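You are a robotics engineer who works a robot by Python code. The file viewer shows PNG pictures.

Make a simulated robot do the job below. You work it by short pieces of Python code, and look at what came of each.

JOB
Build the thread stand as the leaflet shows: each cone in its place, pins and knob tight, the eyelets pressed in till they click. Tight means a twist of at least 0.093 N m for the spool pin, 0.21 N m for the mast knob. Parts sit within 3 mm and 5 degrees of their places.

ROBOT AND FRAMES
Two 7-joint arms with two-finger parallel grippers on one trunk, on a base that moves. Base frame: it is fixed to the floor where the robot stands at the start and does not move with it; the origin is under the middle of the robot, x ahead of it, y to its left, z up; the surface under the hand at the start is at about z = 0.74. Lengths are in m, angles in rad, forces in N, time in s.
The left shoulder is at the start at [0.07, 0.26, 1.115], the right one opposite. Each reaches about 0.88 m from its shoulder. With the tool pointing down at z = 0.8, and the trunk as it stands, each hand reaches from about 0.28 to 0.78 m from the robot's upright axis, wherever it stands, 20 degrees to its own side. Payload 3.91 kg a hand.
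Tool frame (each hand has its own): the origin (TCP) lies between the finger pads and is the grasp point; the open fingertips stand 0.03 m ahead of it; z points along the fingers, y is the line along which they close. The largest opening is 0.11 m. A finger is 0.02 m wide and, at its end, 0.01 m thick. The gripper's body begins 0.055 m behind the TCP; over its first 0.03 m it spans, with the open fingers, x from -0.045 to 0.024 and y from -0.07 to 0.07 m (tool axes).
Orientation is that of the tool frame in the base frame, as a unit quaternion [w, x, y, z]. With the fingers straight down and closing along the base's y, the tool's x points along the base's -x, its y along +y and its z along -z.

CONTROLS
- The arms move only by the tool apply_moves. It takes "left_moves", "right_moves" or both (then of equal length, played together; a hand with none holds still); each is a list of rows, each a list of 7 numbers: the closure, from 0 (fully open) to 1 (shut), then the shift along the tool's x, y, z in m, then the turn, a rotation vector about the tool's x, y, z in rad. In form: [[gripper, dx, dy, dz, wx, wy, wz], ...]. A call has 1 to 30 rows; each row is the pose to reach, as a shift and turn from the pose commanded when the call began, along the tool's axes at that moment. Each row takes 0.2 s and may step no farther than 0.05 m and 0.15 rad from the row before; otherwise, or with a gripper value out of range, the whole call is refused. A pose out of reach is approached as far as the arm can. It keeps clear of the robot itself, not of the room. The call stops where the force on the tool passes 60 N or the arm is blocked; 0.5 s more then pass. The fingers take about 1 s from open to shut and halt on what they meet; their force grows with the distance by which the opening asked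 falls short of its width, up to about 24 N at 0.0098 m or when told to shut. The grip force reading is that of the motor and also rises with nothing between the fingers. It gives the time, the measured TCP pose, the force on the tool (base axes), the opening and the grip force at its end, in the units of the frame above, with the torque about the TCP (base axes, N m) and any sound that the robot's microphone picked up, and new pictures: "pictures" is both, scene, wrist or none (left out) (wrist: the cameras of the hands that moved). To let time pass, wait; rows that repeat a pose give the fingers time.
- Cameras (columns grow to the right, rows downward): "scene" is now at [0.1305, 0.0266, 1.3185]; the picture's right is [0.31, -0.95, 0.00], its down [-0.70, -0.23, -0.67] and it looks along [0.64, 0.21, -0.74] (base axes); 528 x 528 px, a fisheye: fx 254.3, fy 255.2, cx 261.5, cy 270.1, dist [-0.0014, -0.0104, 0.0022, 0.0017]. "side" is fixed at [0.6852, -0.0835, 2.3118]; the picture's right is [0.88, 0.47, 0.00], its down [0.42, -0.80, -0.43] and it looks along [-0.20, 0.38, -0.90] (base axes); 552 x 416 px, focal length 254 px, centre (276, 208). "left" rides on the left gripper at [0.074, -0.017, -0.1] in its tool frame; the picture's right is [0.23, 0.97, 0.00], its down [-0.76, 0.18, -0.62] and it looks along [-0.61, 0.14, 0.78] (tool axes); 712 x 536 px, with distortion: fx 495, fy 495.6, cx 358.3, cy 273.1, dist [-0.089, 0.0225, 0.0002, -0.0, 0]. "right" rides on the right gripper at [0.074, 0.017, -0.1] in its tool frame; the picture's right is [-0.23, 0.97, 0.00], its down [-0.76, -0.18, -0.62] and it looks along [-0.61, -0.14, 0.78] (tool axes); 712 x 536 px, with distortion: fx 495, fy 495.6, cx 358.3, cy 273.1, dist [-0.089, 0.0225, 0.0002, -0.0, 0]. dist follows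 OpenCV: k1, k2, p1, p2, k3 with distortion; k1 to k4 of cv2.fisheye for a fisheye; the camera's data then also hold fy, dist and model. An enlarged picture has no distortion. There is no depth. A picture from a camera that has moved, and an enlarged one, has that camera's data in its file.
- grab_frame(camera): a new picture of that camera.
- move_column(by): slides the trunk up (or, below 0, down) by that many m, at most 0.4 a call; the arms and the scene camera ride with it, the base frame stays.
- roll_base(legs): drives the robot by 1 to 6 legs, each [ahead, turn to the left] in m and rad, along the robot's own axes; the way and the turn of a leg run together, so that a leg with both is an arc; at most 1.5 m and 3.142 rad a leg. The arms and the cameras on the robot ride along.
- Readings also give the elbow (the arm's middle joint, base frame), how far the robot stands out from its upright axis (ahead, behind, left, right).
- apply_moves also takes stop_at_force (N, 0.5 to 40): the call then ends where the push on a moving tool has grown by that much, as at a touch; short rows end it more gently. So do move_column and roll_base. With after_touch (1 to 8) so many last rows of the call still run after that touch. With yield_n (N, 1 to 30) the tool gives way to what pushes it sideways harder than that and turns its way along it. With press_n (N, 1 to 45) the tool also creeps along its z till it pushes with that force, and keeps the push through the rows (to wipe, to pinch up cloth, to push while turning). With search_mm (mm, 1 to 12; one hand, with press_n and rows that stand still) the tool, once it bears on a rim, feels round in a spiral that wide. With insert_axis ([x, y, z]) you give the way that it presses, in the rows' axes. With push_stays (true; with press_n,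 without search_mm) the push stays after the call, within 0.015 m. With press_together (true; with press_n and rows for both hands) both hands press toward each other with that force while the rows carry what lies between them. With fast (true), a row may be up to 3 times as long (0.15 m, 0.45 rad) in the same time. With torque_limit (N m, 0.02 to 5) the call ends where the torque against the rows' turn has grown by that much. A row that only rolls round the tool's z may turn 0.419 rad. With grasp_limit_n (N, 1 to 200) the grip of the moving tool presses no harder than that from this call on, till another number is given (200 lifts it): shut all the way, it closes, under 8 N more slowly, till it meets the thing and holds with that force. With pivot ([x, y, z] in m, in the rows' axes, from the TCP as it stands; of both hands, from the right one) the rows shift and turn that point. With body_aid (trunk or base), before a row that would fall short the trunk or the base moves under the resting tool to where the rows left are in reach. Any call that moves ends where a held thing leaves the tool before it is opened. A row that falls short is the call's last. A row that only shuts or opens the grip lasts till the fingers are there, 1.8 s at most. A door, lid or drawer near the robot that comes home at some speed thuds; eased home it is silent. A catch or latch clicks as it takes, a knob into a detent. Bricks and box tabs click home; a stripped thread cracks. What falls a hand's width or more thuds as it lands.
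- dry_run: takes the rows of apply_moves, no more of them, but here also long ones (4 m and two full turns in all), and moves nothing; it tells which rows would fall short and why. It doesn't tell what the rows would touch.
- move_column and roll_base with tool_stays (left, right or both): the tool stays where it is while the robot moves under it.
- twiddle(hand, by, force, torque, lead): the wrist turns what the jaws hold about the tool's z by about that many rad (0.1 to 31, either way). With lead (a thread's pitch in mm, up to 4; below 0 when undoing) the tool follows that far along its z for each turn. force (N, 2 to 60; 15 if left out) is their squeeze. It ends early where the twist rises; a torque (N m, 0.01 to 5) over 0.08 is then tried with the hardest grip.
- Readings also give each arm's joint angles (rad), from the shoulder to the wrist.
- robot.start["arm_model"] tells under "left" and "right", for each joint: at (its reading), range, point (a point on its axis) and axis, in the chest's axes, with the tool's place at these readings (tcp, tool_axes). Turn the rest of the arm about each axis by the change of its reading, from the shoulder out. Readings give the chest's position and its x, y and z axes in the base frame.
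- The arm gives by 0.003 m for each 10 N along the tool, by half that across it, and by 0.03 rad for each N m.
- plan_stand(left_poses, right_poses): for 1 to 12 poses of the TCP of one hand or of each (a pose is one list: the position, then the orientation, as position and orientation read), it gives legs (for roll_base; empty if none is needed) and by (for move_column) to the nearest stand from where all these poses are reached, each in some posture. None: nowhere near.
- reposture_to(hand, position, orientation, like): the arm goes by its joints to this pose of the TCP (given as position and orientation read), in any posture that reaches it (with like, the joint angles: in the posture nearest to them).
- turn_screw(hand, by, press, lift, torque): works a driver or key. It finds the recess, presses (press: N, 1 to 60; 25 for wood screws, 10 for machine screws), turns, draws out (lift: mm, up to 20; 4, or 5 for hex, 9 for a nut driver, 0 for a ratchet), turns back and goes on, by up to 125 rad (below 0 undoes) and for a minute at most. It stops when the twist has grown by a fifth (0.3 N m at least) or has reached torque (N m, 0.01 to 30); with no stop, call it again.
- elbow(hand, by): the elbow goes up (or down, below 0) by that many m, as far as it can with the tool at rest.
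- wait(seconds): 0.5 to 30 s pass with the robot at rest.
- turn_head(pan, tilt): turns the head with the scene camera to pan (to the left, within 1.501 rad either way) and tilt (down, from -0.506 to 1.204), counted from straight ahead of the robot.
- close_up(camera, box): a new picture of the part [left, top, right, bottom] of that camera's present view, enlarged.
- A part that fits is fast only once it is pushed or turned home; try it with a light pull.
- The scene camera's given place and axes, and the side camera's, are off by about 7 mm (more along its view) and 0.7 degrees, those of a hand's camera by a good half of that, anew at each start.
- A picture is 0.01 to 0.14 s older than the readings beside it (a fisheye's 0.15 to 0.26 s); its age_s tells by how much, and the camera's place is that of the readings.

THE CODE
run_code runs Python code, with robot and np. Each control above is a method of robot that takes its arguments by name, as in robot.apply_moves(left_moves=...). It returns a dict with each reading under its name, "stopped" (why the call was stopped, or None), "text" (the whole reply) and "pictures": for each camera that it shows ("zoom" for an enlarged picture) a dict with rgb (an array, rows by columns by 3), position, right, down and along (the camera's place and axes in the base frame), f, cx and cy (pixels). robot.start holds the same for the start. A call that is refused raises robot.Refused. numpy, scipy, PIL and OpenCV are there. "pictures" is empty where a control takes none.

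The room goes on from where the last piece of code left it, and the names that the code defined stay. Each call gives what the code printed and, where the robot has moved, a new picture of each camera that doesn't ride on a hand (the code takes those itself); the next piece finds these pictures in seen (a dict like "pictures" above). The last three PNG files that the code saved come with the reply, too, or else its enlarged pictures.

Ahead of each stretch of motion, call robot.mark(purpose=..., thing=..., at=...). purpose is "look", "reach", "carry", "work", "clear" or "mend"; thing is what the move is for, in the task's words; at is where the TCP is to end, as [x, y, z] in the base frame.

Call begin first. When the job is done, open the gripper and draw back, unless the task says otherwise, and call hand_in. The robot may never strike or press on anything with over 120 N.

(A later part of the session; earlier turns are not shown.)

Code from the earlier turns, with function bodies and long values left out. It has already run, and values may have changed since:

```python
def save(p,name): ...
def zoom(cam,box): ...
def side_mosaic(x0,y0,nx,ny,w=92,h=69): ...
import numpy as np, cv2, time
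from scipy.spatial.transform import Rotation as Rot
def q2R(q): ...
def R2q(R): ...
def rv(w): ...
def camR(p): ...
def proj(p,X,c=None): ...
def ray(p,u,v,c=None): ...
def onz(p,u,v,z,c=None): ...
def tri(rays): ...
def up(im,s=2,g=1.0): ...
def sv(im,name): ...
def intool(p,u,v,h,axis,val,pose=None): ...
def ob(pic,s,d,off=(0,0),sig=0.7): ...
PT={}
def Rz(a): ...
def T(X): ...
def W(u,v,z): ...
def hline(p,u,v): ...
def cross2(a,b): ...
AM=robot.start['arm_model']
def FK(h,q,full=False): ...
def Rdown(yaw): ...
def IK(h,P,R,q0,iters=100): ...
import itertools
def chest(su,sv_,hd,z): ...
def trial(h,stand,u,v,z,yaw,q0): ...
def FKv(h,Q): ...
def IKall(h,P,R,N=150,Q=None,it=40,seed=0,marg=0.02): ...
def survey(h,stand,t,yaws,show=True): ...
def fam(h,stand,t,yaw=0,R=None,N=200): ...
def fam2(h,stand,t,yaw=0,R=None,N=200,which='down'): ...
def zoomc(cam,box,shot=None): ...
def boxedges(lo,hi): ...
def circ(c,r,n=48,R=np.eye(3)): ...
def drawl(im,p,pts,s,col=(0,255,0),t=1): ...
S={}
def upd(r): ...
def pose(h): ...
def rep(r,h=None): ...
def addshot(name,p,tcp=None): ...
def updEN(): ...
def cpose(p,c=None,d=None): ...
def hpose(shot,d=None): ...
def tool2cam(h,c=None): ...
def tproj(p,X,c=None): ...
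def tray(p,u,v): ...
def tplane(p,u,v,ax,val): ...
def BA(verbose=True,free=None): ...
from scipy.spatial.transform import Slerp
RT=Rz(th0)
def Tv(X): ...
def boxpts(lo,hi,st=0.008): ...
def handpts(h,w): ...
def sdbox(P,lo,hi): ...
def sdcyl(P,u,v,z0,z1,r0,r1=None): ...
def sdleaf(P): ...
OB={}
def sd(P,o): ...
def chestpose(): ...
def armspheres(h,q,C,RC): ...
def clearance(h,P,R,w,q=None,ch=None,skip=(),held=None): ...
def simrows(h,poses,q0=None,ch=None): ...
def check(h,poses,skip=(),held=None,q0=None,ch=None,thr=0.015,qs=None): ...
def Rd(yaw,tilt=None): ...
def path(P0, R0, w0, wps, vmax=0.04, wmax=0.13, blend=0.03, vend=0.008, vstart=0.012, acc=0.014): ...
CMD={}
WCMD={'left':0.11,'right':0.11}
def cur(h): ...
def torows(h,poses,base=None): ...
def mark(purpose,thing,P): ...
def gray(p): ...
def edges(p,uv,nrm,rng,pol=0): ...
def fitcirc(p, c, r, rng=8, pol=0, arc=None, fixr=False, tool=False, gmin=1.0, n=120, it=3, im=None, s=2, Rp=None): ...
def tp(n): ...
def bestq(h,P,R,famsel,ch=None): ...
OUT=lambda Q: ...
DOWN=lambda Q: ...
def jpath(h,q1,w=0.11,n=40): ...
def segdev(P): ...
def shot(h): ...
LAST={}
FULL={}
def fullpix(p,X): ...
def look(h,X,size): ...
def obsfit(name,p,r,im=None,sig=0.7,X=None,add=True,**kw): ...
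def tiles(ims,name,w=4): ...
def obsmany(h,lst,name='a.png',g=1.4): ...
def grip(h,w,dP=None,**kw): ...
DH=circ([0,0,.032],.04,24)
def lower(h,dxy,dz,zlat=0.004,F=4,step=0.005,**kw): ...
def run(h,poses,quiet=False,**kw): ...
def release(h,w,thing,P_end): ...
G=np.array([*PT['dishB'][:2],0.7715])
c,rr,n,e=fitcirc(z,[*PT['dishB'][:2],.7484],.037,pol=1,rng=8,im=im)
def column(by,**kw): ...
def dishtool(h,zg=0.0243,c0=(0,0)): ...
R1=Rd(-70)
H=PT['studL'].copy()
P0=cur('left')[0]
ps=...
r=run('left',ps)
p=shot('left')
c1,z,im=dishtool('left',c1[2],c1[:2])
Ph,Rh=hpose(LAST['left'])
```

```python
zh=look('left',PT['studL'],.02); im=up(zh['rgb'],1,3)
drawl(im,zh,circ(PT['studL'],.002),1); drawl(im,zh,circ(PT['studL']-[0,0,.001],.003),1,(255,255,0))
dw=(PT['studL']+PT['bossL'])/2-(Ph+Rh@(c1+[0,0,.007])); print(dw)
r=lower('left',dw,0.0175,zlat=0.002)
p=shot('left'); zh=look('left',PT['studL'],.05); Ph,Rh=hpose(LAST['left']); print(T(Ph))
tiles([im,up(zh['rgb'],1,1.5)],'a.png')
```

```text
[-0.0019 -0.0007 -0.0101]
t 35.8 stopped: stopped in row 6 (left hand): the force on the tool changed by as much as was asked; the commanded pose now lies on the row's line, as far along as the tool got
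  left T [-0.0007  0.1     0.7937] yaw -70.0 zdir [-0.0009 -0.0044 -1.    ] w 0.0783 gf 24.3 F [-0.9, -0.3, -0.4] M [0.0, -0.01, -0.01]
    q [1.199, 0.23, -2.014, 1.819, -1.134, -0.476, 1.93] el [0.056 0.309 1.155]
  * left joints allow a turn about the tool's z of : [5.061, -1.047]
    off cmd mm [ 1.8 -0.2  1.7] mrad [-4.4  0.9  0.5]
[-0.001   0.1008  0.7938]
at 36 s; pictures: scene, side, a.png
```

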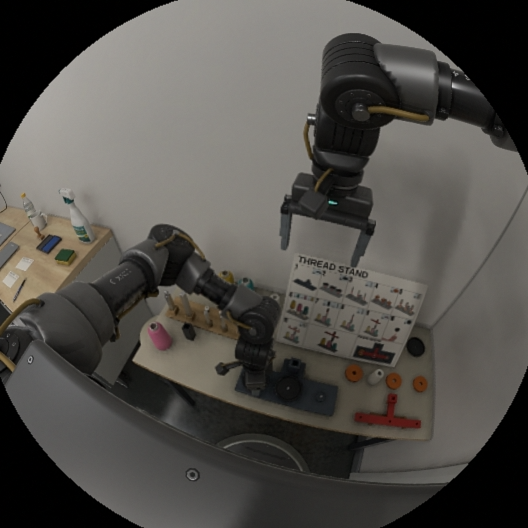

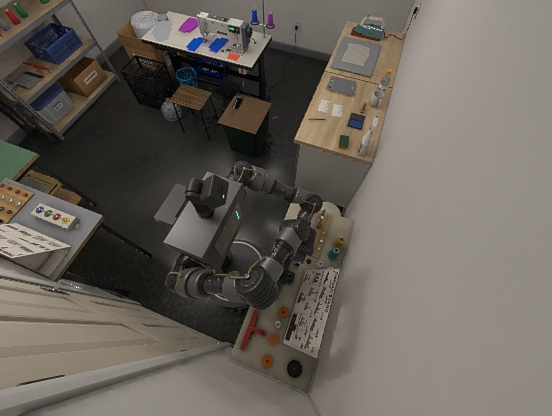

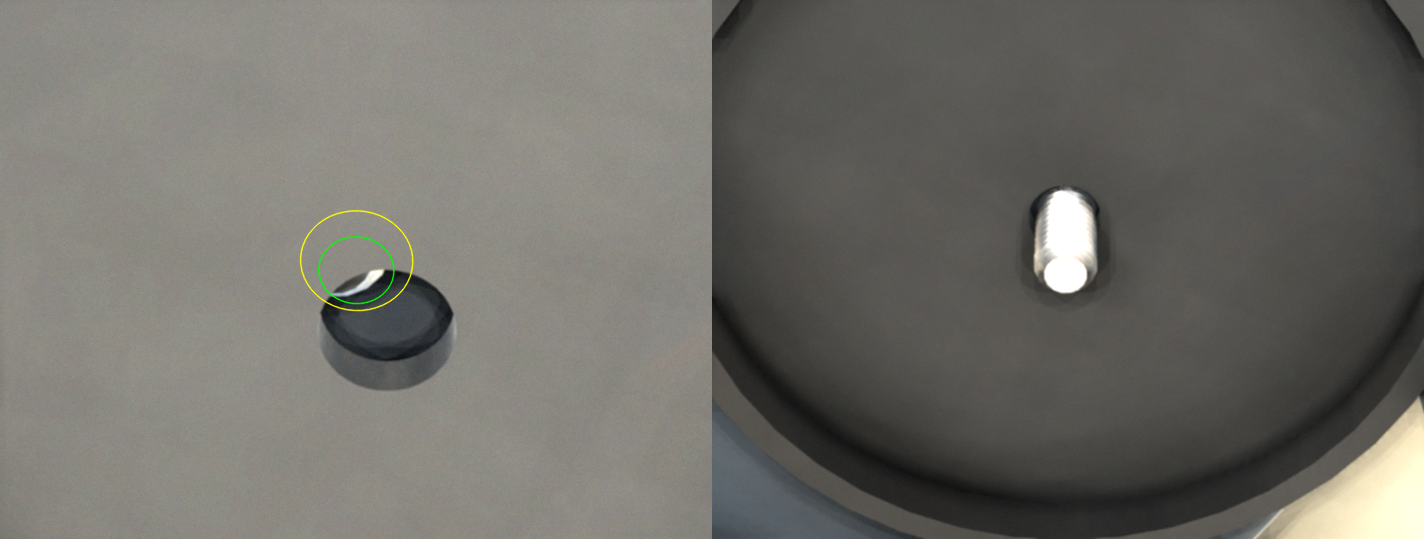

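```python
obsmany('left',[('studL',.002,dict(pol=0,rng=14))])
OB['dishL']=('cyl',0,.0995,.76,.7695,.04,.04)
P0=cur('left')[0]; Hv=np.array([*PT['pin1'][:2],0.878])
mark('clear','second black dish',P0+[0,0,.06]); r=grip('left',0.094,quiet=True)
ps=path(*cur('left'),[(P0+[0,0,.075],None,0.094,.05),(Hv+[0,0,.015],Rd(-70),0.04,.02),(Hv,None,None)]); check('left',ps)
mark('reach','first spool pin',Hv-[0,0,.052]); r=run('left',ps)
C,RC=chestpose(); q0=np.array(S['right_joint angles']); res=[]
for u in [0.04,0.07,0.10]:
  for v in [-0.2,-0.15,-0.1]:
    for z_,tl in [(0.9,-20),(0.93,-28),(0.96,-35),(1.0,-50)]:
        R=Rd(0,[0,tl,0]); Q,E,m=IKall('right',RC.T@(W(u,v,z_)-C),RC.T@R,N=80,it=25)
        for q,e,mm in zip(Q,E,m):
            el=T(C+RC@e)
            if abs(q[2])<1.2 and q[1]<1 and el[1]>-0.36 and el[2]<1.03 and mm>.06:
                p=FKv('right',np.linspace(q0,q,20))[0]; P=Tv(C+p@RC.T)
                res.append((segdev(P),np.linalg.norm(np.diff(P,axis=0),axis=1).sum(),P[:,0].max(),u,v,z_,tl,q,el))
res.sort(key=lambda x:x[0]); seen_=set(); cand=[]
for x in res:
    if x[3:7] in seen_: continue
    seen_.add(x[3:7]); cand.append(x); print(np.round(x[:3],3),x[3:7],x[7].round(2),x[8].round(2))
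    if len(seen_)>9: break
```

```text
studL d mm [-0.01 -0.45  0.  ] r 2.00 n 109 e 0.011
 check left 9 rows; ik err max 0.0001 q end [ 1.43  0.46 -1.94  1.64 -1.15 -0.15  1.54] | finger-dishL 12mm@0
t 38.6 stopped: None
  left T [0.1417 0.1974 0.8793] yaw -70.0 zdir [-0.0041 -0.0019 -1.    ] w 0.04 gf 0.1 F [0.1, -0.7, 0.0] M [-0.03, 0.01, 0.0]
    q [1.426, 0.461, -1.925, 1.639, -1.162, -0.154, 1.534] el [0.057 0.394 1.244]
  * left joints allow a turn about the tool's z of : [4.712, -1.571]
    off cmd mm [ 2.7 -1.   1.3] mrad [-1.9  4.1  0.5]
[0.166 0.474 0.135] (0.1, -0.1, 1.0, -50) [ 0.42  0.28 -0.82  2.27 -0.65 -1.81  1.48] [-0.13 -0.35  0.98]
[0.168 0.666 0.154] (0.1, -0.2, 1.0, -50) [ 0.11  0.26 -0.3   2.39 -0.64 -1.59  1.02] [-0.23 -0.35  0.94]
[0.171 0.476 0.109] (0.07, -0.1, 1.0, -50) [ 0.35  0.24 -0.79  2.34 -0.74 -1.87  1.5 ] [-0.15 -0.34  0.96]
[0.173 0.553 0.115] (0.07, -0.15, 1.0, -50) [ 0.18  0.25 -0.51  2.42 -0.81 -1.76  1.33] [-0.21 -0.34  0.94]
[0.174 0.472 0.093] (0.04, -0.1, 1.0, -50) [ 0.3   0.24 -0.83  2.41 -0.76 -1.94  1.54] [-0.17 -0.33  0.95]
[0.177 0.605 0.14 ] (0.1, -0.15, 1.0, -50) [ 0.18  0.11 -0.32  2.34 -0.99 -1.71  1.3 ] [-0.2  -0.3   0.94]
[0.18  0.651 0.152] (0.07, -0.15, 0.96, -35) [ 0.21  0.3  -0.68  2.31 -0.1  -1.81  0.82] [-0.2  -0.36  0.95]
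[0.182 0.547 0.117] (0.04, -0.1, 0.96, -35) [ 0.34  0.3  -0.95  2.31 -0.15 -1.91  1.11] [-0.16 -0.35  0.96]
[0.184 0.576 0.142] (0.07, -0.1, 0.96, -35) [ 0.35  0.27 -0.89  2.24 -0.12 -1.86  1.01] [-0.16 -0.34  0.96]
[0.186 0.628 0.171] (0.07, -0.1, 0.93, -28) [ 0.44  0.32 -1.1   2.16  0.38 -1.86  0.75] [-0.13 -0.36  0.98]
at 39 s; pictures: scene, side, a.png
```

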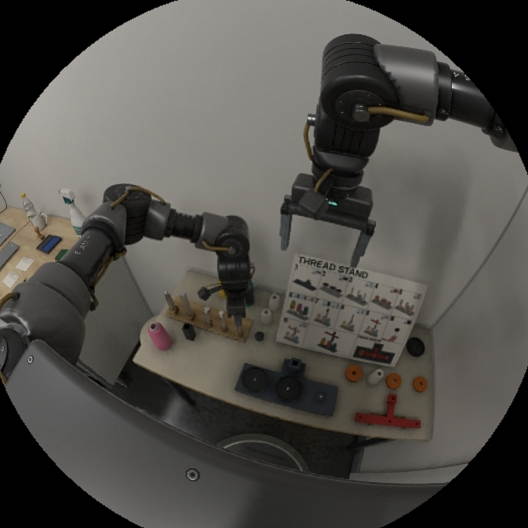

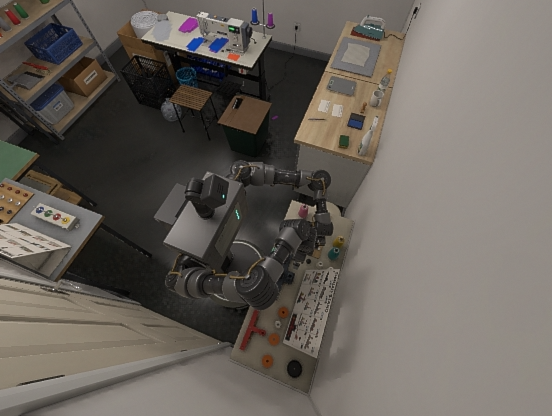

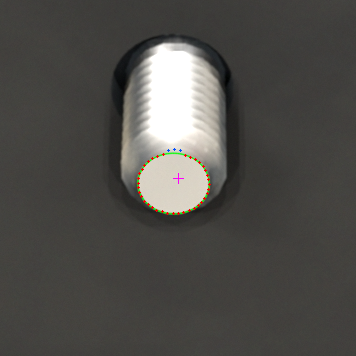

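```python
def armdist(h,poses,qs):
    o='left' if h=='right' else 'right'; ch=chestpose()
    A,ra=armspheres(o,np.array(S[o+'_joint angles']),*ch); P,R=pose(o); Ho=Tv(P+np.vstack(list(handpts(o,WCMD[o]).values()))[::7]@R.T)
    A=np.r_[A,Ho]; ra=np.r_[ra,np.zeros(len(Ho))]; best=9
    for (P,R,w),q in zip(poses,qs):
        B,rb=armspheres(h,q,*ch); Hh=Tv(P+np.vstack(list(handpts(h,w).values()))[::7]@R.T); B=np.r_[B,Hh]; rb=np.r_[rb,np.zeros(len(Hh))]
        best=min(best,(np.linalg.norm(A[:,None]-B,axis=2)-ra[:,None]-rb).min())
    return best
def elbows(h,sim,ch=None):
    C,RC=ch or chestpose(); return Tv(C+FKv(h,np.array([q for q,e in sim]))[2][:,3]@RC.T)
GC=np.array([*PT['dishC'][:2],0.7718])
for x in [cand[1],cand[5],cand[6]]:
    q1=x[7]; Q=np.linspace(q0,q1,25); p,r_,_,_=FKv('right',Q); poses=[(C+RC@p[i],RC@r_[i],.11) for i in range(25)]
    print(x[3:7],'armdist',armdist('right',poses,Q).round(3)); print(Tv(np.array([a[0] for a in poses]))[::4].round(2).tolist()); check('right',poses,qs=[(q,0) for q in Q],thr=.06)
    ps=path(poses[-1][0],poses[-1][1],.11,[(W(.12,-.425,.87),Rd(0,[0,-12,0]),0.1,.08),(W(.235,-.433,.825),Rd(0),None,.03),(GC+[0,0,.035],None,None,.01),(GC,None,None)])
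    sim=simrows('right',ps,q1); qg=check('right',ps,q0=q1); print(elbows('right',sim)[::2].round(2).tolist())
    ps2=path(GC,Rd(0),.08,[(GC+[0,0,.04],None,None),(W(.09,-.42,.83),None,None,.05),(W(0,-.25,.84),None,None,.05),(W(0,-.10,.83),None,None),(W(0,-.10,.794),None,None)])
    sim=simrows('right',ps2,qg); check('right',ps2,q0=qg,held=DH,skip=('dishC',)); print(elbows('right',sim)[::2].round(2).tolist(),np.array([q for q,e in sim]).min(0).round(2))
```

```text
(0.1, -0.2, 1.0, -50) armdist -0.015
[[0.09, 0.02, 1.24], [0.06, 0.1, 1.17], [0.04, 0.16, 1.17], [0.07, 0.16, 1.19], [0.12, 0.09, 1.18], [0.15, -0.04, 1.1], [0.1, -0.2, 1.0]]
 check right 25 rows; ik err max 0.0000 q end [ 0.11  0.26 -0.3   2.39 -0.64 -1.59  1.02] | 
 check right 13 rows; ik err max 0.0001 q end [ 0.73  0.17  0.22  0.65  0.12 -1.39 -0.41] | finger-table 2mm@12, finger-dishC 10mm@12, arm-rwall 35mm@12, arm-leaf 40mm@12
[[-0.25, -0.34, 0.93], [-0.26, -0.25, 0.93], [-0.22, -0.25, 0.93], [-0.17, -0.3, 0.95], [-0.1, -0.33, 0.99], [-0.04, -0.34, 1.04], [-0.03, -0.34, 1.05]]
 check right 17 rows; ik err max 0.0028 q end [ 0.   -0.02 -0.49  1.85 -0.06 -1.86  0.53] | held-plate 8mm@16, finger-dishM 8mm@16, finger-plate 10mm@16, arm-rwall 35mm@0
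[[-0.04, -0.34, 1.04], [-0.09, -0.33, 0.99], [-0.16, -0.32, 0.95], [-0.22, -0.31, 0.93], [-0.26, -0.28, 0.93], [-0.29, -0.26, 0.92], [-0.28, -0.25, 0.93], [-0.27, -0.24, 0.93], [-0.27, -0.24, 0.93]] [-0.06 -0.03 -0.49  0.75 -0.06 -2.   -0.46]
(0.1, -0.15, 1.0, -50) armdist -0.012
[[0.09, 0.02, 1.24], [0.06, 0.09, 1.17], [0.04, 0.15, 1.15], [0.06, 0.17, 1.17], [0.1, 0.12, 1.16], [0.14, 0.0, 1.1], [0.1, -0.15, 1.0]]
 check right 25 rows; ik err max 0.0000 q end [ 0.18  0.11 -0.32  2.34 -0.99 -1.71  1.3 ] | 
 check right 14 rows; ik err max 0.0001 q end [ 0.72  0.21  0.19  0.64 -0.15 -1.39 -0.16] | finger-table 2mm@13, finger-dishC 10mm@13, arm-rwall 35mm@13, arm-leaf 40mm@13
[[-0.22, -0.29, 0.93], [-0.26, -0.22, 0.93], [-0.22, -0.2, 0.94], [-0.19, -0.23, 0.94], [-0.14, -0.3, 0.96], [-0.07, -0.34, 1.02], [-0.04, -0.35, 1.04]]
 check right 17 rows; ik err max 0.0028 q end [ 0.   -0.02 -0.49  1.85 -0.06 -1.86  0.53] | held-plate 8mm@16, finger-dishM 8mm@16, finger-plate 10mm@16, arm-rwall 35mm@0
[[-0.04, -0.35, 1.04], [-0.09, -0.33, 0.99], [-0.16, -0.3, 0.96], [-0.21, -0.27, 0.94], [-0.26, -0.25, 0.93], [-0.29, -0.26, 0.92], [-0.28, -0.25, 0.93], [-0.27, -0.24, 0.93], [-0.27, -0.24, 0.93]] [-0.06 -0.07 -0.49  0.75 -0.26 -2.   -0.22]
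(0.07, -0.15, 0.96, -35) armdist -0.043
[[0.09, 0.02, 1.24], [0.08, 0.1, 1.17], [0.06, 0.17, 1.16], [0.09, 0.17, 1.18], [0.14, 0.11, 1.15], [0.15, -0.02, 1.07], [0.07, -0.15, 0.96]]
 check right 25 rows; ik err max 0.0000 q end [ 0.21  0.3  -0.68  2.31 -0.1  -1.81  0.82] | 
 check right 14 rows; ik err max 0.0001 q end [ 0.75  0.15  0.24  0.62  0.28 -1.37 -0.57] | finger-table 2mm@13, finger-dishC 10mm@13, arm-rwall 35mm@13, arm-leaf 40mm@13
[[-0.21, -0.36, 0.95], [-0.25, -0.33, 0.94], [-0.24, -0.31, 0.93], [-0.2, -0.31, 0.94], [-0.14, -0.33, 0.97], [-0.06, -0.33, 1.02], [-0.03, -0.33, 1.05]]
 check right 17 rows; ik err max 0.0028 q end [ 0.   -0.02 -0.49  1.85 -0.06 -1.86  0.53] | held-plate 8mm@16, finger-dishM 8mm@16, finger-plate 10mm@16, arm-rwall 35mm@0
[[-0.03, -0.33, 1.04], [-0.09, -0.33, 0.99], [-0.16, -0.34, 0.96], [-0.22, -0.33, 0.94], [-0.26, -0.28, 0.93], [-0.29, -0.26, 0.92], [-0.28, -0.25, 0.93], [-0.27, -0.24, 0.93], [-0.27, -0.24, 0.93]] [-0.06 -0.03 -0.49  0.72 -0.06 -2.   -0.63]
at 39 s; pictures: none, as the robot has not moved
```

```python
shot('left')
obsmany('left',[('pin1',.0039,dict(pol=0,rng=14)),('knob',.0149,dict(add=False,rng=10))],'b.png')
sv(up(FULL['left']['rgb'],1.5,1.2),'c.png')
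G=np.array([*PT['pin3'][:2],0.828]); P0=cur('left')[0]
ps=path(*cur('left'),[(G+[0,0,.05],None,None,.025),(G,None,None)],vmax=.03,vend=.005); check('left',ps)
mark('reach','first spool pin',G); r=run('left',ps)
shot('left'); z=look('left',PT['pin3']-[0,0,.035],.1); sv(up(z['rgb'],2,1.3),'a.png')
```

```text
pin1 d mm [ 0.22 -0.83  0.  ] r 3.94 n 68 e 0.042
knob d mm [-0.25  0.22  0.  ] r 15.36 n 56 e 0.062
 check left 7 rows; ik err max 0.0000 q end [ 1.35  0.66 -1.99  1.55 -1.01 -0.17  1.24] | finger-pin3 14mm@6
t 40.5 stopped: None
  left T [0.1388 0.3083 0.8277] yaw -70.0 zdir [-0.0041 -0.0019 -1.    ] w 0.04 gf 0.0 F [-0.2, 0.2, -0.4] M [0.0, -0.04, 0.03]
    q [1.34, 0.667, -1.981, 1.546, -1.014, -0.166, 1.236] el [0.014 0.465 1.222]
  * left joints allow a turn about the tool's z of : [4.363, -1.92]
    off cmd mm [ 0.  -0.3 -0.3] mrad [-1.9  4.1  0.5]
at 40 s; pictures: scene, side, b.png, c.png, a.png
```

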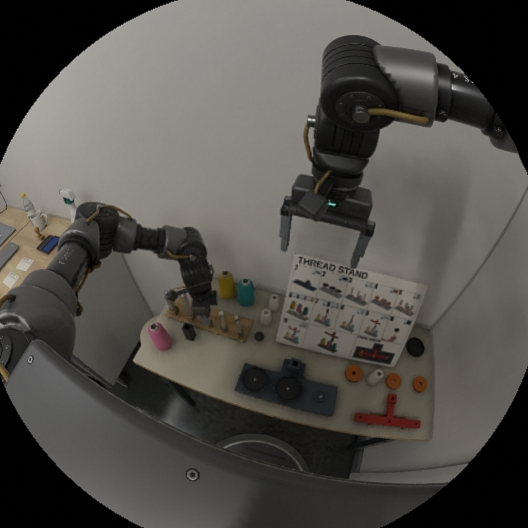

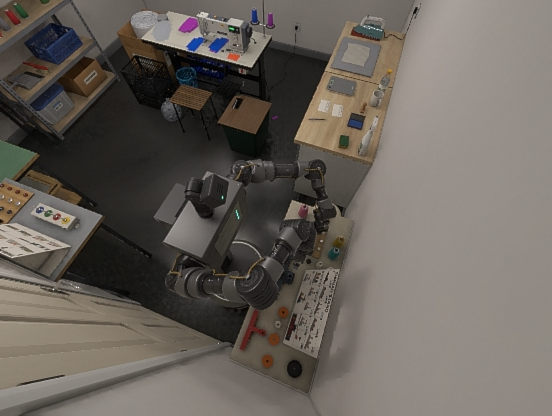

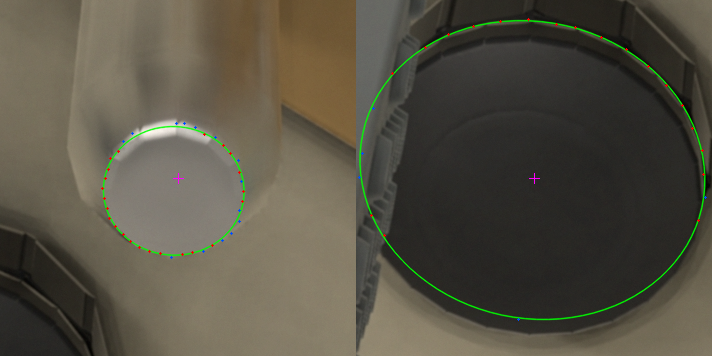

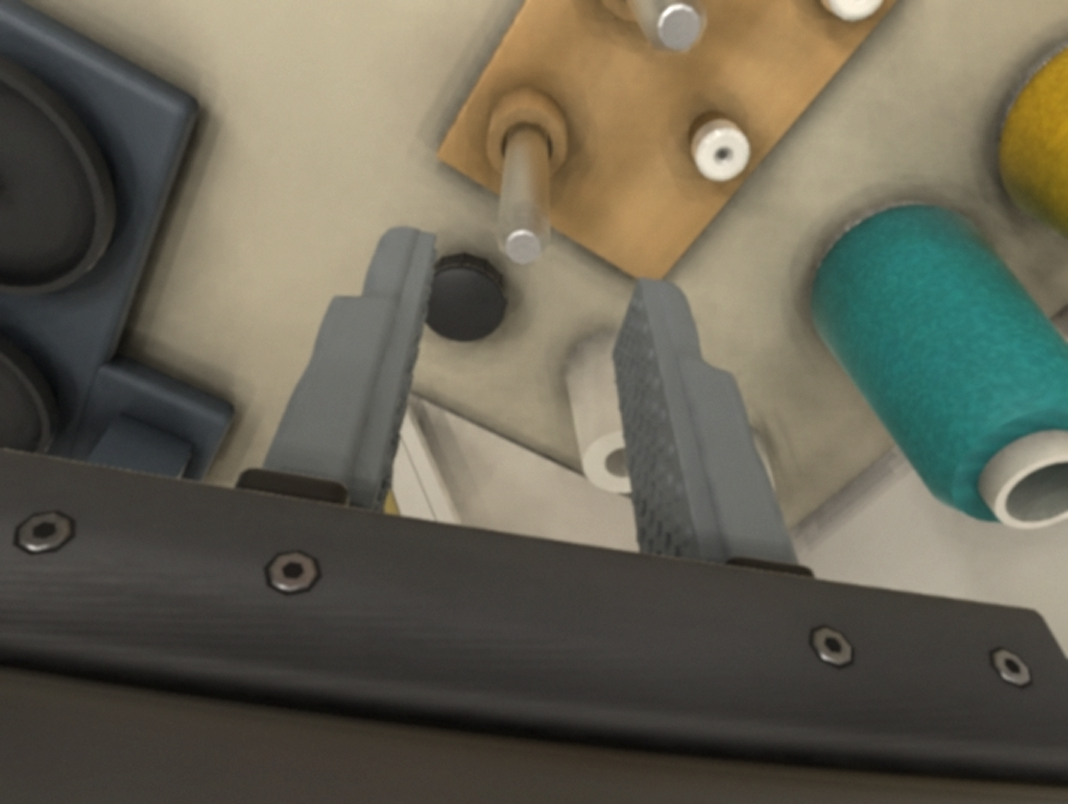

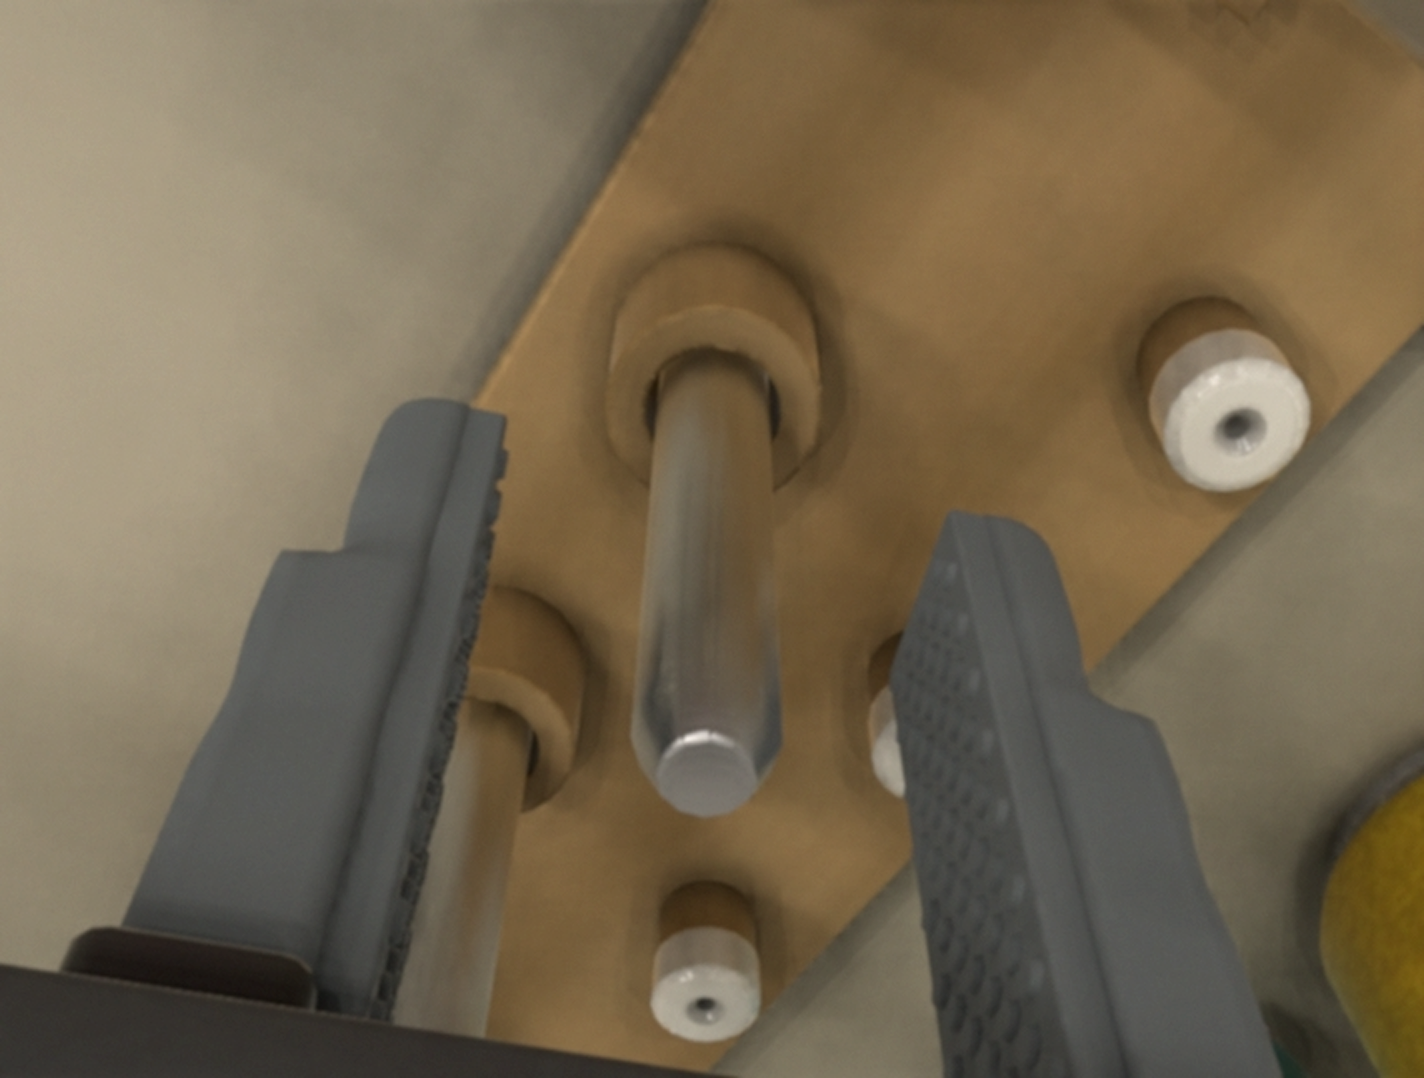

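```python
obsmany('left',[('pin3',.0039,dict(pol=0,rng=22,arc=(180,130)))],'b.png')
BA()
for n in ['pin1','pin2','pin3','studL','studM','studR']: print(n,tp(n))
x=cand[1]; q1=x[7]; Q=np.linspace(np.array(S['right_joint angles']),q1,25); p,r_,_,_=FKv('right',Q); C,RC=chestpose(); poses=[(C+RC@p[i],RC@r_[i],.11) for i in range(25)]
d=armdist('right',poses,Q); print(d)
if d>0.05:
    P1=W(*x[3:6]); R1=Rd(0,[0,x[6],0])
    mark('reach','third black dish',GC)
    r=upd(robot.reposture_to(hand='right',position=[float(a) for a in P1],orientation=R2q(R1),like=[float(a) for a in q1])); CMD['right']=(P1,R1); rep(r); print(S['chest position'])
```

```text
pin3 d mm [-0.03 -0.22  0.  ] r 3.92 n 56 e 0.042
cost 51.2 n 193 ft [0.0094 0.0279]
scene [-0.0001  0.0022  0.0093  0.0114  0.0136 -0.0126] +- [0.0009 0.0015 0.0015 0.0016 0.0016 0.0013]
side [ 0.0048  0.0042  0.0064  0.0062  0.0073 -0.007 ] +- [0.004  0.0035 0.0022 0.0022 0.0025 0.0013]
left [ 0.0012 -0.0004 -0.0043 -0.0096 -0.0013  0.0014] +- [0.0003 0.0011 0.0014 0.0014 0.0013 0.0012]
right [-0.001  -0.0033  0.005   0.0002 -0.0062  0.0027] +- [0.0003 0.0011 0.0014 0.0014 0.0014 0.001 ]
pin1 [0.139  0.1982 0.8331]
pin2 [0.1386 0.2532 0.8331]
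pin3 [0.1387 0.3084 0.8331]
studL [0.0001 0.0995 0.7732]
studM [ 0.0001 -0.0006  0.7731]
studR [-0.     -0.1006  0.7731]
0.08949786677331106
t 45.4 stopped: None
  left T [0.1385 0.3131 0.826 ] yaw -70.0 zdir [-0.005  -0.0062 -1.    ] w 0.04 gf 0.2 F [0.4, -0.4, -0.1] M [0.03, 0.01, 0.0]
    q [1.365, 0.66, -2.016, 1.557, -0.998, -0.152, 1.253] el [0.016 0.461 1.226]
  right T [ 0.1026 -0.1956  1.0009] yaw -0.1 zdir [ 0.7662  0.004  -0.6426] w 0.1102 gf 0.0 F [-1.2, 0.6, -0.5] M [-0.02, 0.01, 0.01]
    q [0.346, 0.588, -0.785, 2.388, -0.173, -1.604, 1.11] el [-0.171 -0.455  1.001]
  * the right forearm leant on something, up to 30 N : 
[0.2022, 0.1709, 1.3025]
at 45 s; pictures: scene, side, b.png
```

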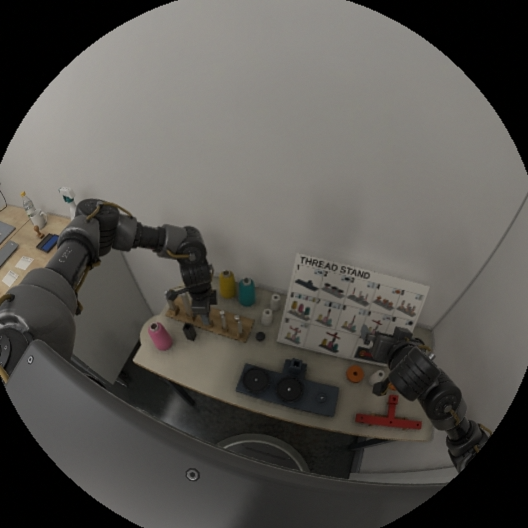

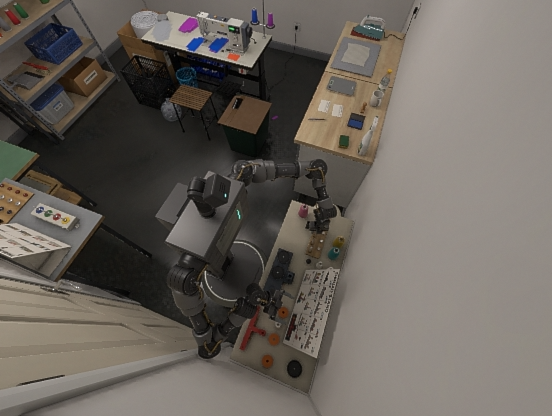

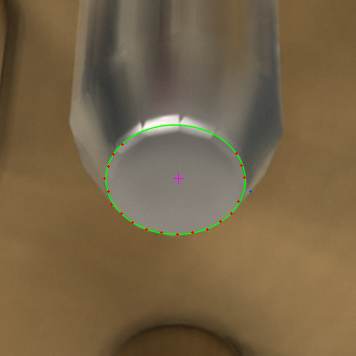

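```python
print(r['text'][-400:])
mark('mend','right elbow off the door frame',P1)
r=upd(robot.elbow(hand='right',by=-0.07)); rep(r); print(S['chest position'],S['robot x, y, heading'],S['stands out'])
```

```text
0.173, -1.604, 1.11]
right_elbow: [0.452, -0.2595, 1.0014]
the right forearm leant on something, up to 30 N
trunk travel left (down, up): [-0.813, 0.127]
robot x, y, heading: [0.2008, 0.1631, 0.111]
stands out: [0.57, 0.284, 0.557, 0.528]
chest position: [0.2022, 0.1709, 1.3025]
chest axes: [[0.9937, 0.1124, -0.0022], [-0.1124, 0.9937, -0.0048], [0.0017, 0.005, 1.0]]
head pan, tilt: [0.318, 0.834]
t 47.1 stopped: stopped (right hand): the arm was blocked; the commanded pose is now the measured one
  left T [0.1386 0.31   0.8281] yaw -70.1 zdir [-0.0028 -0.0003 -1.    ] w 0.04 gf 0.1 F [0.2, -0.2, -0.6] M [0.0, 0.0, 0.02]
    q [1.365, 0.663, -2.016, 1.559, -0.998, -0.154, 1.253] el [0.019 0.462 1.225]
  right T [ 0.1125 -0.1894  1.0025] yaw -0.2 zdir [ 0.7661  0.0014 -0.6427] w 0.1102 gf 0.1 F [0.1, -0.5, -0.5] M [-0.01, -0.01, -0.01]
    q [0.346, 0.527, -0.742, 2.353, -0.209, -1.616, 1.079] el [-0.169 -0.438  0.992]
  * right hand out of reach, approached as far as the arm can : row 1
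  * the right forearm leant on something, up to 38 N : 
  * hardest press of base, trunk or arm so far : 31 N
  * stops so far : 1
[0.2014, 0.1676, 1.3036] [0.2005, 0.163, 0.107] [0.569, 0.284, 0.554, 0.511]
at 47 s; hardest press of base, trunk or arm so far: 31 N; pictures: scene, side
```

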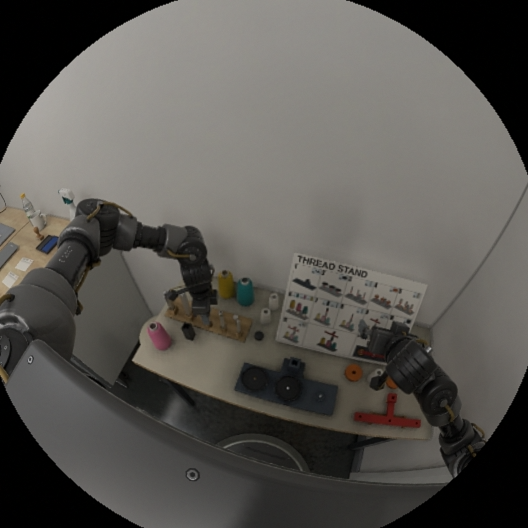

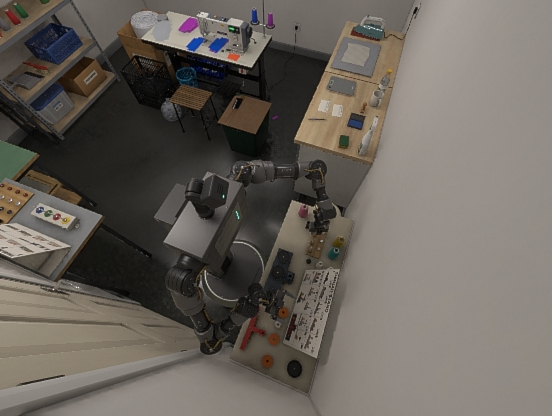

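```python
CMD['right']=None
d=zoomc('side',[170,310,262,379],'side0'); sv(up(d['rgb'],2,1.5),'a.png')
for dv in [(0,.05,0),(.03,.05,0),(.04,0,0),(0,0,-.04),(.02,.06,-.03)]:
    P,R,w=cur('right'); ps=[(P+RT@np.array(dv)*(i+1)/5,R,w) for i in range(5)]; sim=simrows('right',ps); print(dv,elbows('right',sim)[-1],sim[-1][0].round(2))
P,R,w=cur('right'); ps=[(P,RT@rv([0,np.radians(4*(i+1)),0])@RT.T@R,w) for i in range(5)]; sim=simrows('right',ps); print('pitch',elbows('right',sim)[-1],sim[-1][0].round(2))
for ax in [[1,0,0],[0,0,1]]:
  ps=[(P,RT@rv(np.array(ax)*np.radians(4*(i+1)))@RT.T@R,w) for i in range(5)]; sim=simrows('right',ps); print(ax,elbows('right',sim)[-1],sim[-1][0].round(2))
```

```text
(0, 0.05, 0) [-0.1287 -0.4013  0.9953] [ 0.46  0.43 -0.86  2.3  -0.38 -1.71  1.31]
(0.03, 0.05, 0) [-0.1189 -0.3959  0.9985] [ 0.48  0.42 -0.84  2.22 -0.32 -1.65  1.22]
(0.04, 0, 0) [-0.1589 -0.4128  0.9856] [ 0.35  0.46 -0.67  2.24 -0.12 -1.55  0.9 ]
(0, 0, -0.04) [-0.138  -0.4681  1.0299] [ 0.49  0.63 -0.94  2.27 -0.55 -1.52  1.62]
(0.02, 0.06, -0.03) [-0.1031 -0.4089  1.0147] [ 0.56  0.46 -0.99  2.18 -0.5  -1.62  1.54]
pitch [-0.1592 -0.3352  0.959 ] [ 0.32  0.23 -0.53  2.27  0.26 -1.98  0.32]
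[1, 0, 0] [-0.222  -0.2803  0.9326] [ 0.14  0.09 -0.53  2.37  1.25 -1.48 -0.56]
[0, 0, 1] [-0.2172 -0.2789  0.9336] [ 0.15  0.08 -0.46  2.35  1.16 -1.6  -1.  ]
at 47 s; hardest press of base, trunk or arm so far: 31 N; pictures: a.png
```

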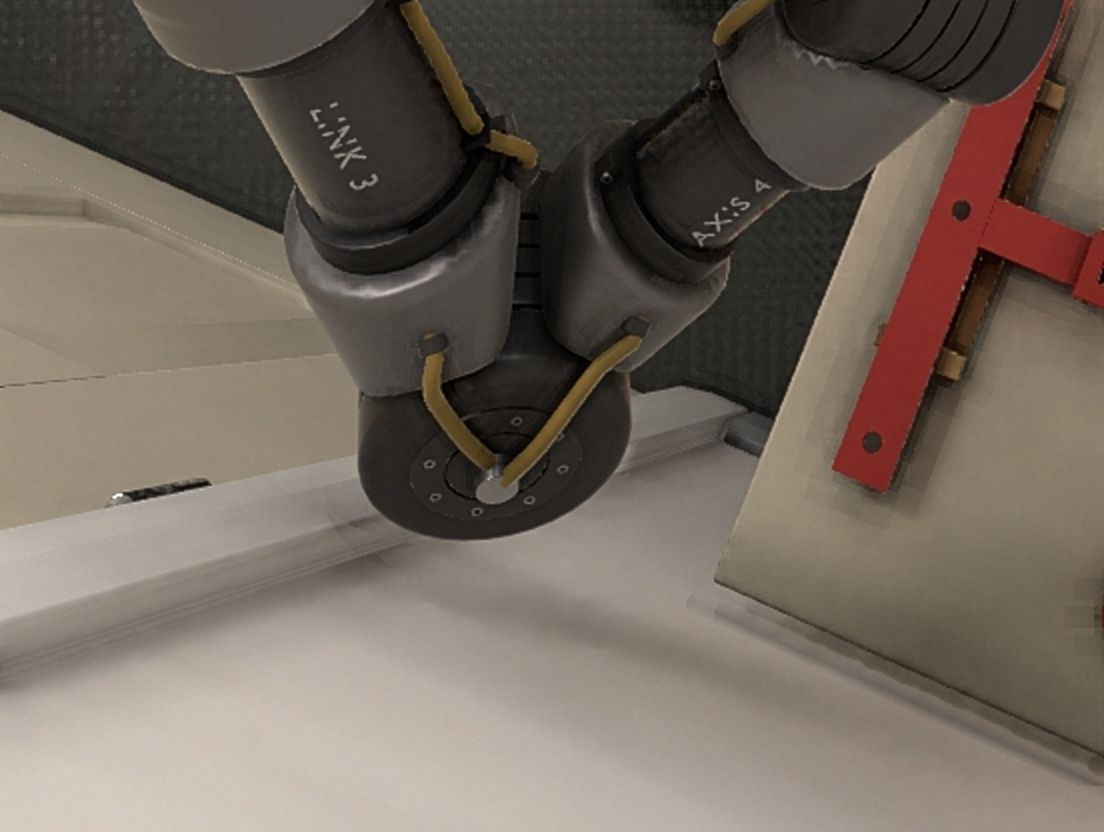

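```python
P,R,w=cur('right')
ps=path(P,R,w,[(P+RT@np.array([.015,.045,-.01]),RT@rv([0,np.radians(12),0])@RT.T@R,None)],vmax=.02,wmax=.06,vstart=.006)
sim=simrows('right',ps); print(elbows('right',sim)); check('right',ps)
mark('mend','right elbow off the door frame',ps[-1][0])
r=run('right',ps); print(S['chest position'],S['stands out']); rep(r,'left')
```

```text
[[-0.1675 -0.4212  0.9861]
 [-0.1656 -0.3957  0.9752]
 [-0.1613 -0.372   0.9682]
 [-0.1561 -0.3519  0.9643]
 [-0.1525 -0.3399  0.9629]]
 check right 5 rows; ik err max 0.0000 q end [ 0.35  0.25 -0.66  2.21  0.02 -1.8   0.67] | arm-frame -6mm@0, arm-rwall 17mm@0
t 48.4 stopped: None
  right T [ 0.1267 -0.1454  0.9916] yaw -0.1 zdir [ 0.6163  0.0042 -0.7875] w 0.1102 gf 0.1 F [0.0, 0.0, -0.5] M [0.02, -0.01, -0.04]
    q [0.346, 0.25, -0.661, 2.213, 0.017, -1.805, 0.674] el [-0.154 -0.341  0.962]
  * right joints allow a turn about the tool's z of : [2.269, -0.524]
  * hardest press of base, trunk or arm so far : 31 N
  * stops so far : 1
    off cmd mm [-0.8 -0.9 -0.9] mrad [ 2.  -0.7  2.1]
[0.2018, 0.1665, 1.3023] [0.568, 0.284, 0.552, 0.409]
t 48.4 stopped: None
  left T [0.1379 0.3103 0.8266] yaw -70.0 zdir [-0.0028 -0.0003 -1.    ] w 0.04 gf 0.1 F [-0.4, -0.3, 0.1] M [0.0, 0.01, 0.03]
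    q [1.363, 0.661, -2.016, 1.555, -0.998, -0.154, 1.253] el [0.02  0.46  1.223]
  * right joints allow a turn about the tool's z of : [2.269, -0.524]
  * hardest press of base, trunk or arm so far : 31 N
  * stops so far : 1
at 48 s; hardest press of base, trunk or arm so far: 31 N; pictures: scene, side
```

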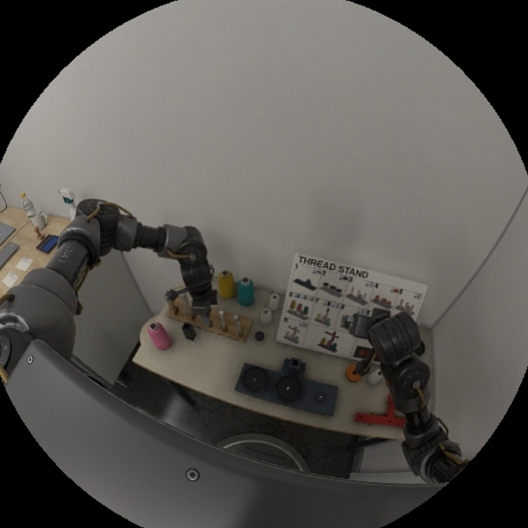

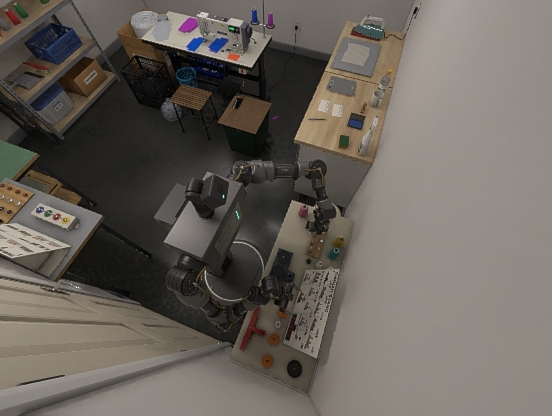

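```python
def margins(h,sim):
    rg=np.array(AM[h]['range']); Q=np.array([q for q,e in sim]); m=np.minimum(Q-rg[:,0],rg[:,1]-Q).min(0); return m.round(2)
_check=check
def check(h,poses,**kw):
    sim=kw.pop('qs',None) or simrows(h,poses,kw.get('q0'),kw.get('ch')); q=_check(h,poses,qs=sim,**kw); E=elbows(h,sim,kw.get('ch'))
    print('   margins',margins(h,sim),'elbow v',E[:,1].min().round(2),E[:,1].max().round(2),'z',E[:,2].min().round(2),E[:,2].max().round(2)); return q
Hv=GC+[0,0,.035]
ps=path(*cur('right'),[(W(.13,-.41,.875),Rd(0,[0,-14,0]),0.1,.09),(W(.245,-.433,.83),Rd(0),None,.03),(Hv,None,None)])
q=check('right',ps,thr=.025); 
q=check('right',path(Hv,Rd(0),.1,[(GC,None,None)]),q0=q)
C,RC=chestpose(); ch2=(C+[0,0,.09],RC); G2=GC+[0,0,.09]
ps2=path(G2,Rd(0),.08,[(W(.12,-.425,.865),None,None,.06),(W(0,-.25,.85),None,None,.07),(W(0,-.10,.835),None,None),(W(0,-.10,.794),None,None)])
qr=check('right',ps2,q0=q,ch=ch2,held=DH,skip=('dishC',),thr=.025)
PLc=cur('left')[0]+[0,0,.09]
for v,yaw in [(-.1,-70),(0,-70),(.1,-70)]:
    ps3=path(PLc,Rd(-70),.012,[(W(0,v,.89),Rd(yaw),None),(W(0,v,.845),None,None)]); check('left',ps3,ch=ch2)
print(robot.dry_run(right_moves=torows('right',ps+[(GC,Rd(0),.1)]))['text'])
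```

```text
check right 13 rows; ik err max 0.0001 q end [ 0.71  0.16  0.2   0.81  0.28 -1.53 -0.55] | body-leaf 15mm@9, finger-leaf 18mm@9, body-rwall 20mm@12, finger-rwall 23mm@12, arm-rwall 35mm@12
   margins [1.31 0.47 1.97 0.3  1.09 0.18 2.41] elbow v -0.34 -0.29 z 0.94 1.04
 check right 3 rows; ik err max 0.0000 q end [ 0.74  0.16  0.23  0.63  0.24 -1.38 -0.53] | finger-table 2mm@2, finger-dishC 10mm@2, arm-rwall 35mm@0, arm-leaf 40mm@2
   margins [1.87 0.56 2.33 0.6  1.2  0.53 2.46] elbow v -0.33 -0.33 z 1.04 1.05
 check right 16 rows; ik err max 0.0001 q end [ 0.01 -0.01 -0.61  1.56  0.44 -1.57  0.15] | held-plate 8mm@15, finger-dishM 8mm@15, finger-plate 10mm@15, held-dishM 19mm@15, body-leaf 20mm@1, body-rwall 21mm@0, held-table 22mm@15, finger-table 24mm@15, arm-rwall 36mm@0
   margins [1.09 0.39 1.91 0.68 1.01 0.23 2.41] elbow v -0.33 -0.24 z 1.01 1.12
 check left 14 rows; ik err max 0.0000 q end [ 1.07 -0.31 -2.01  1.14 -1.13 -0.31  1.85] | 
   margins [1.61 0.09 0.56 0.84 0.24 1.66 1.04] elbow v 0.11 0.45 z 1.21 1.31
 check left 12 rows; ik err max 0.0000 q end [ 1.1  -0.04 -2.    1.48 -1.12 -0.43  1.89] | 
   margins [1.61 0.36 0.56 0.79 0.26 1.58 1.02] elbow v 0.21 0.46 z 1.21 1.31
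 check left 10 rows; ik err max 0.0000 q end [ 1.12  0.22 -2.02  1.7  -1.07 -0.5   1.81] | 
   margins [1.61 0.62 0.54 0.68 0.32 1.5  1.11] elbow v 0.31 0.46 z 1.22 1.31
right hand would fall short: row 4, 5, 6, 7, 8, 9, 10, 11, 12, 13, 14 (row 4: the arm would meet the robot's body; short by 0.026 m and 0.035 rad; another posture of the arm reaches the last pose; with body_aid the robot looks for a place from which the rows are in reach)
at 48 s; hardest press of base, trunk or arm so far: 31 N; pictures: scene, side
```

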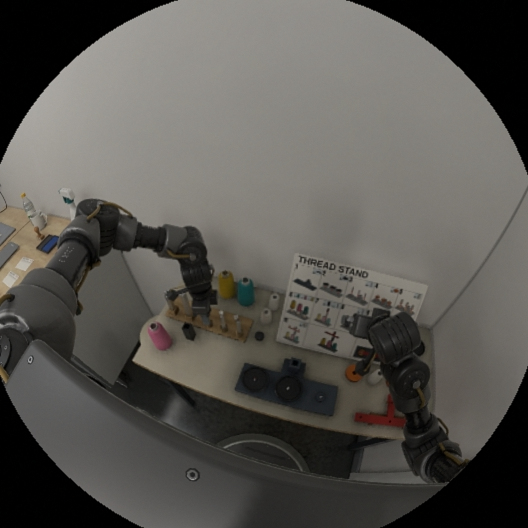

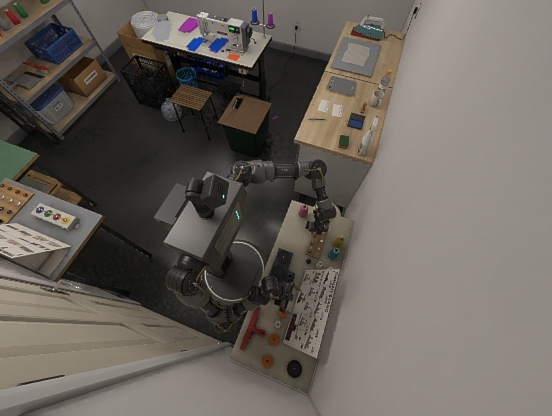

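```python
import re
def dry(h,poses):
    t=robot.dry_run(**{h+'_moves':torows(h,poses)})['text']; m=re.search(r'fall short: row (\d+)',t)
    return (int(m.group(1)) if m else 0),t
sim=simrows('right',ps); C,RC=chestpose()
for i,(q,e) in enumerate(sim[:6]): print(i+1,q.round(2),FKv('right',q[None])[2][0,3].round(3),T(ps[i][0]).round(3))
print('now',FKv('right',np.array([S['right_joint angles']]))[2][0,3].round(3))
P,R,w=cur('right')
tests={'a':(W(.127,-.35,.99),R),'b':(W(.127,-.145,.85),R),'c':(W(.127,-.145,.9),Rd(0)),'d':(W(.25,-.35,.99),R),'e':(W(.0,-.145,.99),R),'f':(W(.127,.05,.99),R),'g':(W(.1,0,.88),Rd(0)),'h':(W(.2,-.4,.9),Rd(0,[0,-20,0]))}
for k,(Pt,Rt) in tests.items():
    n=20; sl=Slerp([0,1],Rot.from_matrix([R,Rt])); pp=[(P+(Pt-P)*(i+1)/n,sl((i+1)/n).as_matrix(),w) for i in range(n)]
    row,t=dry('right',pp); sim=simrows('right',pp); q=sim[row-1][0]
    print(k,row,q.round(2),FKv('right',q[None])[2][0,3].round(3),t[t.find('('):][:70])
```

```text
1 [ 0.3   0.24 -0.6   2.21  0.06 -1.8   0.57] [ 0.205 -0.335 -0.347] [ 0.128 -0.161  0.985]
2 [ 0.24  0.22 -0.48  2.2   0.15 -1.79  0.37] [ 0.185 -0.329 -0.355] [ 0.128 -0.19   0.972]
3 [ 0.18  0.17 -0.33  2.18  0.23 -1.79  0.13] [ 0.167 -0.316 -0.363] [ 0.128 -0.226  0.956]
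4 [ 0.16  0.13 -0.19  2.13  0.3  -1.8  -0.08] [ 0.159 -0.303 -0.367] [ 0.129 -0.262  0.94 ]
5 [ 0.16  0.09 -0.06  2.07  0.34 -1.82 -0.26] [ 0.16  -0.294 -0.367] [ 0.129 -0.298  0.925]
6 [ 0.17  0.08  0.05  2.    0.37 -1.83 -0.41] [ 0.166 -0.291 -0.366] [ 0.129 -0.334  0.909]
now [ 0.219 -0.335 -0.341]
a 16 [ 0.15  0.13 -0.08  2.27  0.49 -1.76 -0.36] [ 0.155 -0.309 -0.367] (row 16: the arm would meet the robot's body; short by 0.005 m and 0.0
b 0 [ 0.41  0.47 -1.06  1.92  0.02 -1.38  1.09] [ 0.222 -0.408 -0.315] h
c 11 [ 0.32  0.05 -0.47  2.    0.15 -1.99  0.32] [ 0.214 -0.266 -0.351] (row 11: the arm would meet the robot's body; short by 0.004 m and 0.0
d 0 [ 0.45 -0.06  0.25  1.83  0.23 -1.61 -0.5 ] [ 0.26  -0.246 -0.328] h
e 19 [ 0.44  0.48 -1.13  2.5  -0.   -1.97  1.18] [ 0.231 -0.411 -0.309] (row 19: joint 4, 6 at its end (1 is at the shoulder); short by 0.008 
f 0 [ 0.64 -0.04 -1.09  1.84 -0.13 -1.86  1.2 ] [ 0.306 -0.217 -0.294] h
g 18 [ 0.35 -0.18 -0.58  1.66  0.02 -2.    0.57] [ 0.22  -0.174 -0.338] (row 18: the arm would meet the robot's body; short by 0.007 m and 0.0
h 0 [ 0.38  0.05  0.28  1.68  0.27 -1.73 -0.56] [ 0.239 -0.287 -0.339] h
at 48 s; hardest press of base, trunk or arm so far: 31 N; pictures: scene, side
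```

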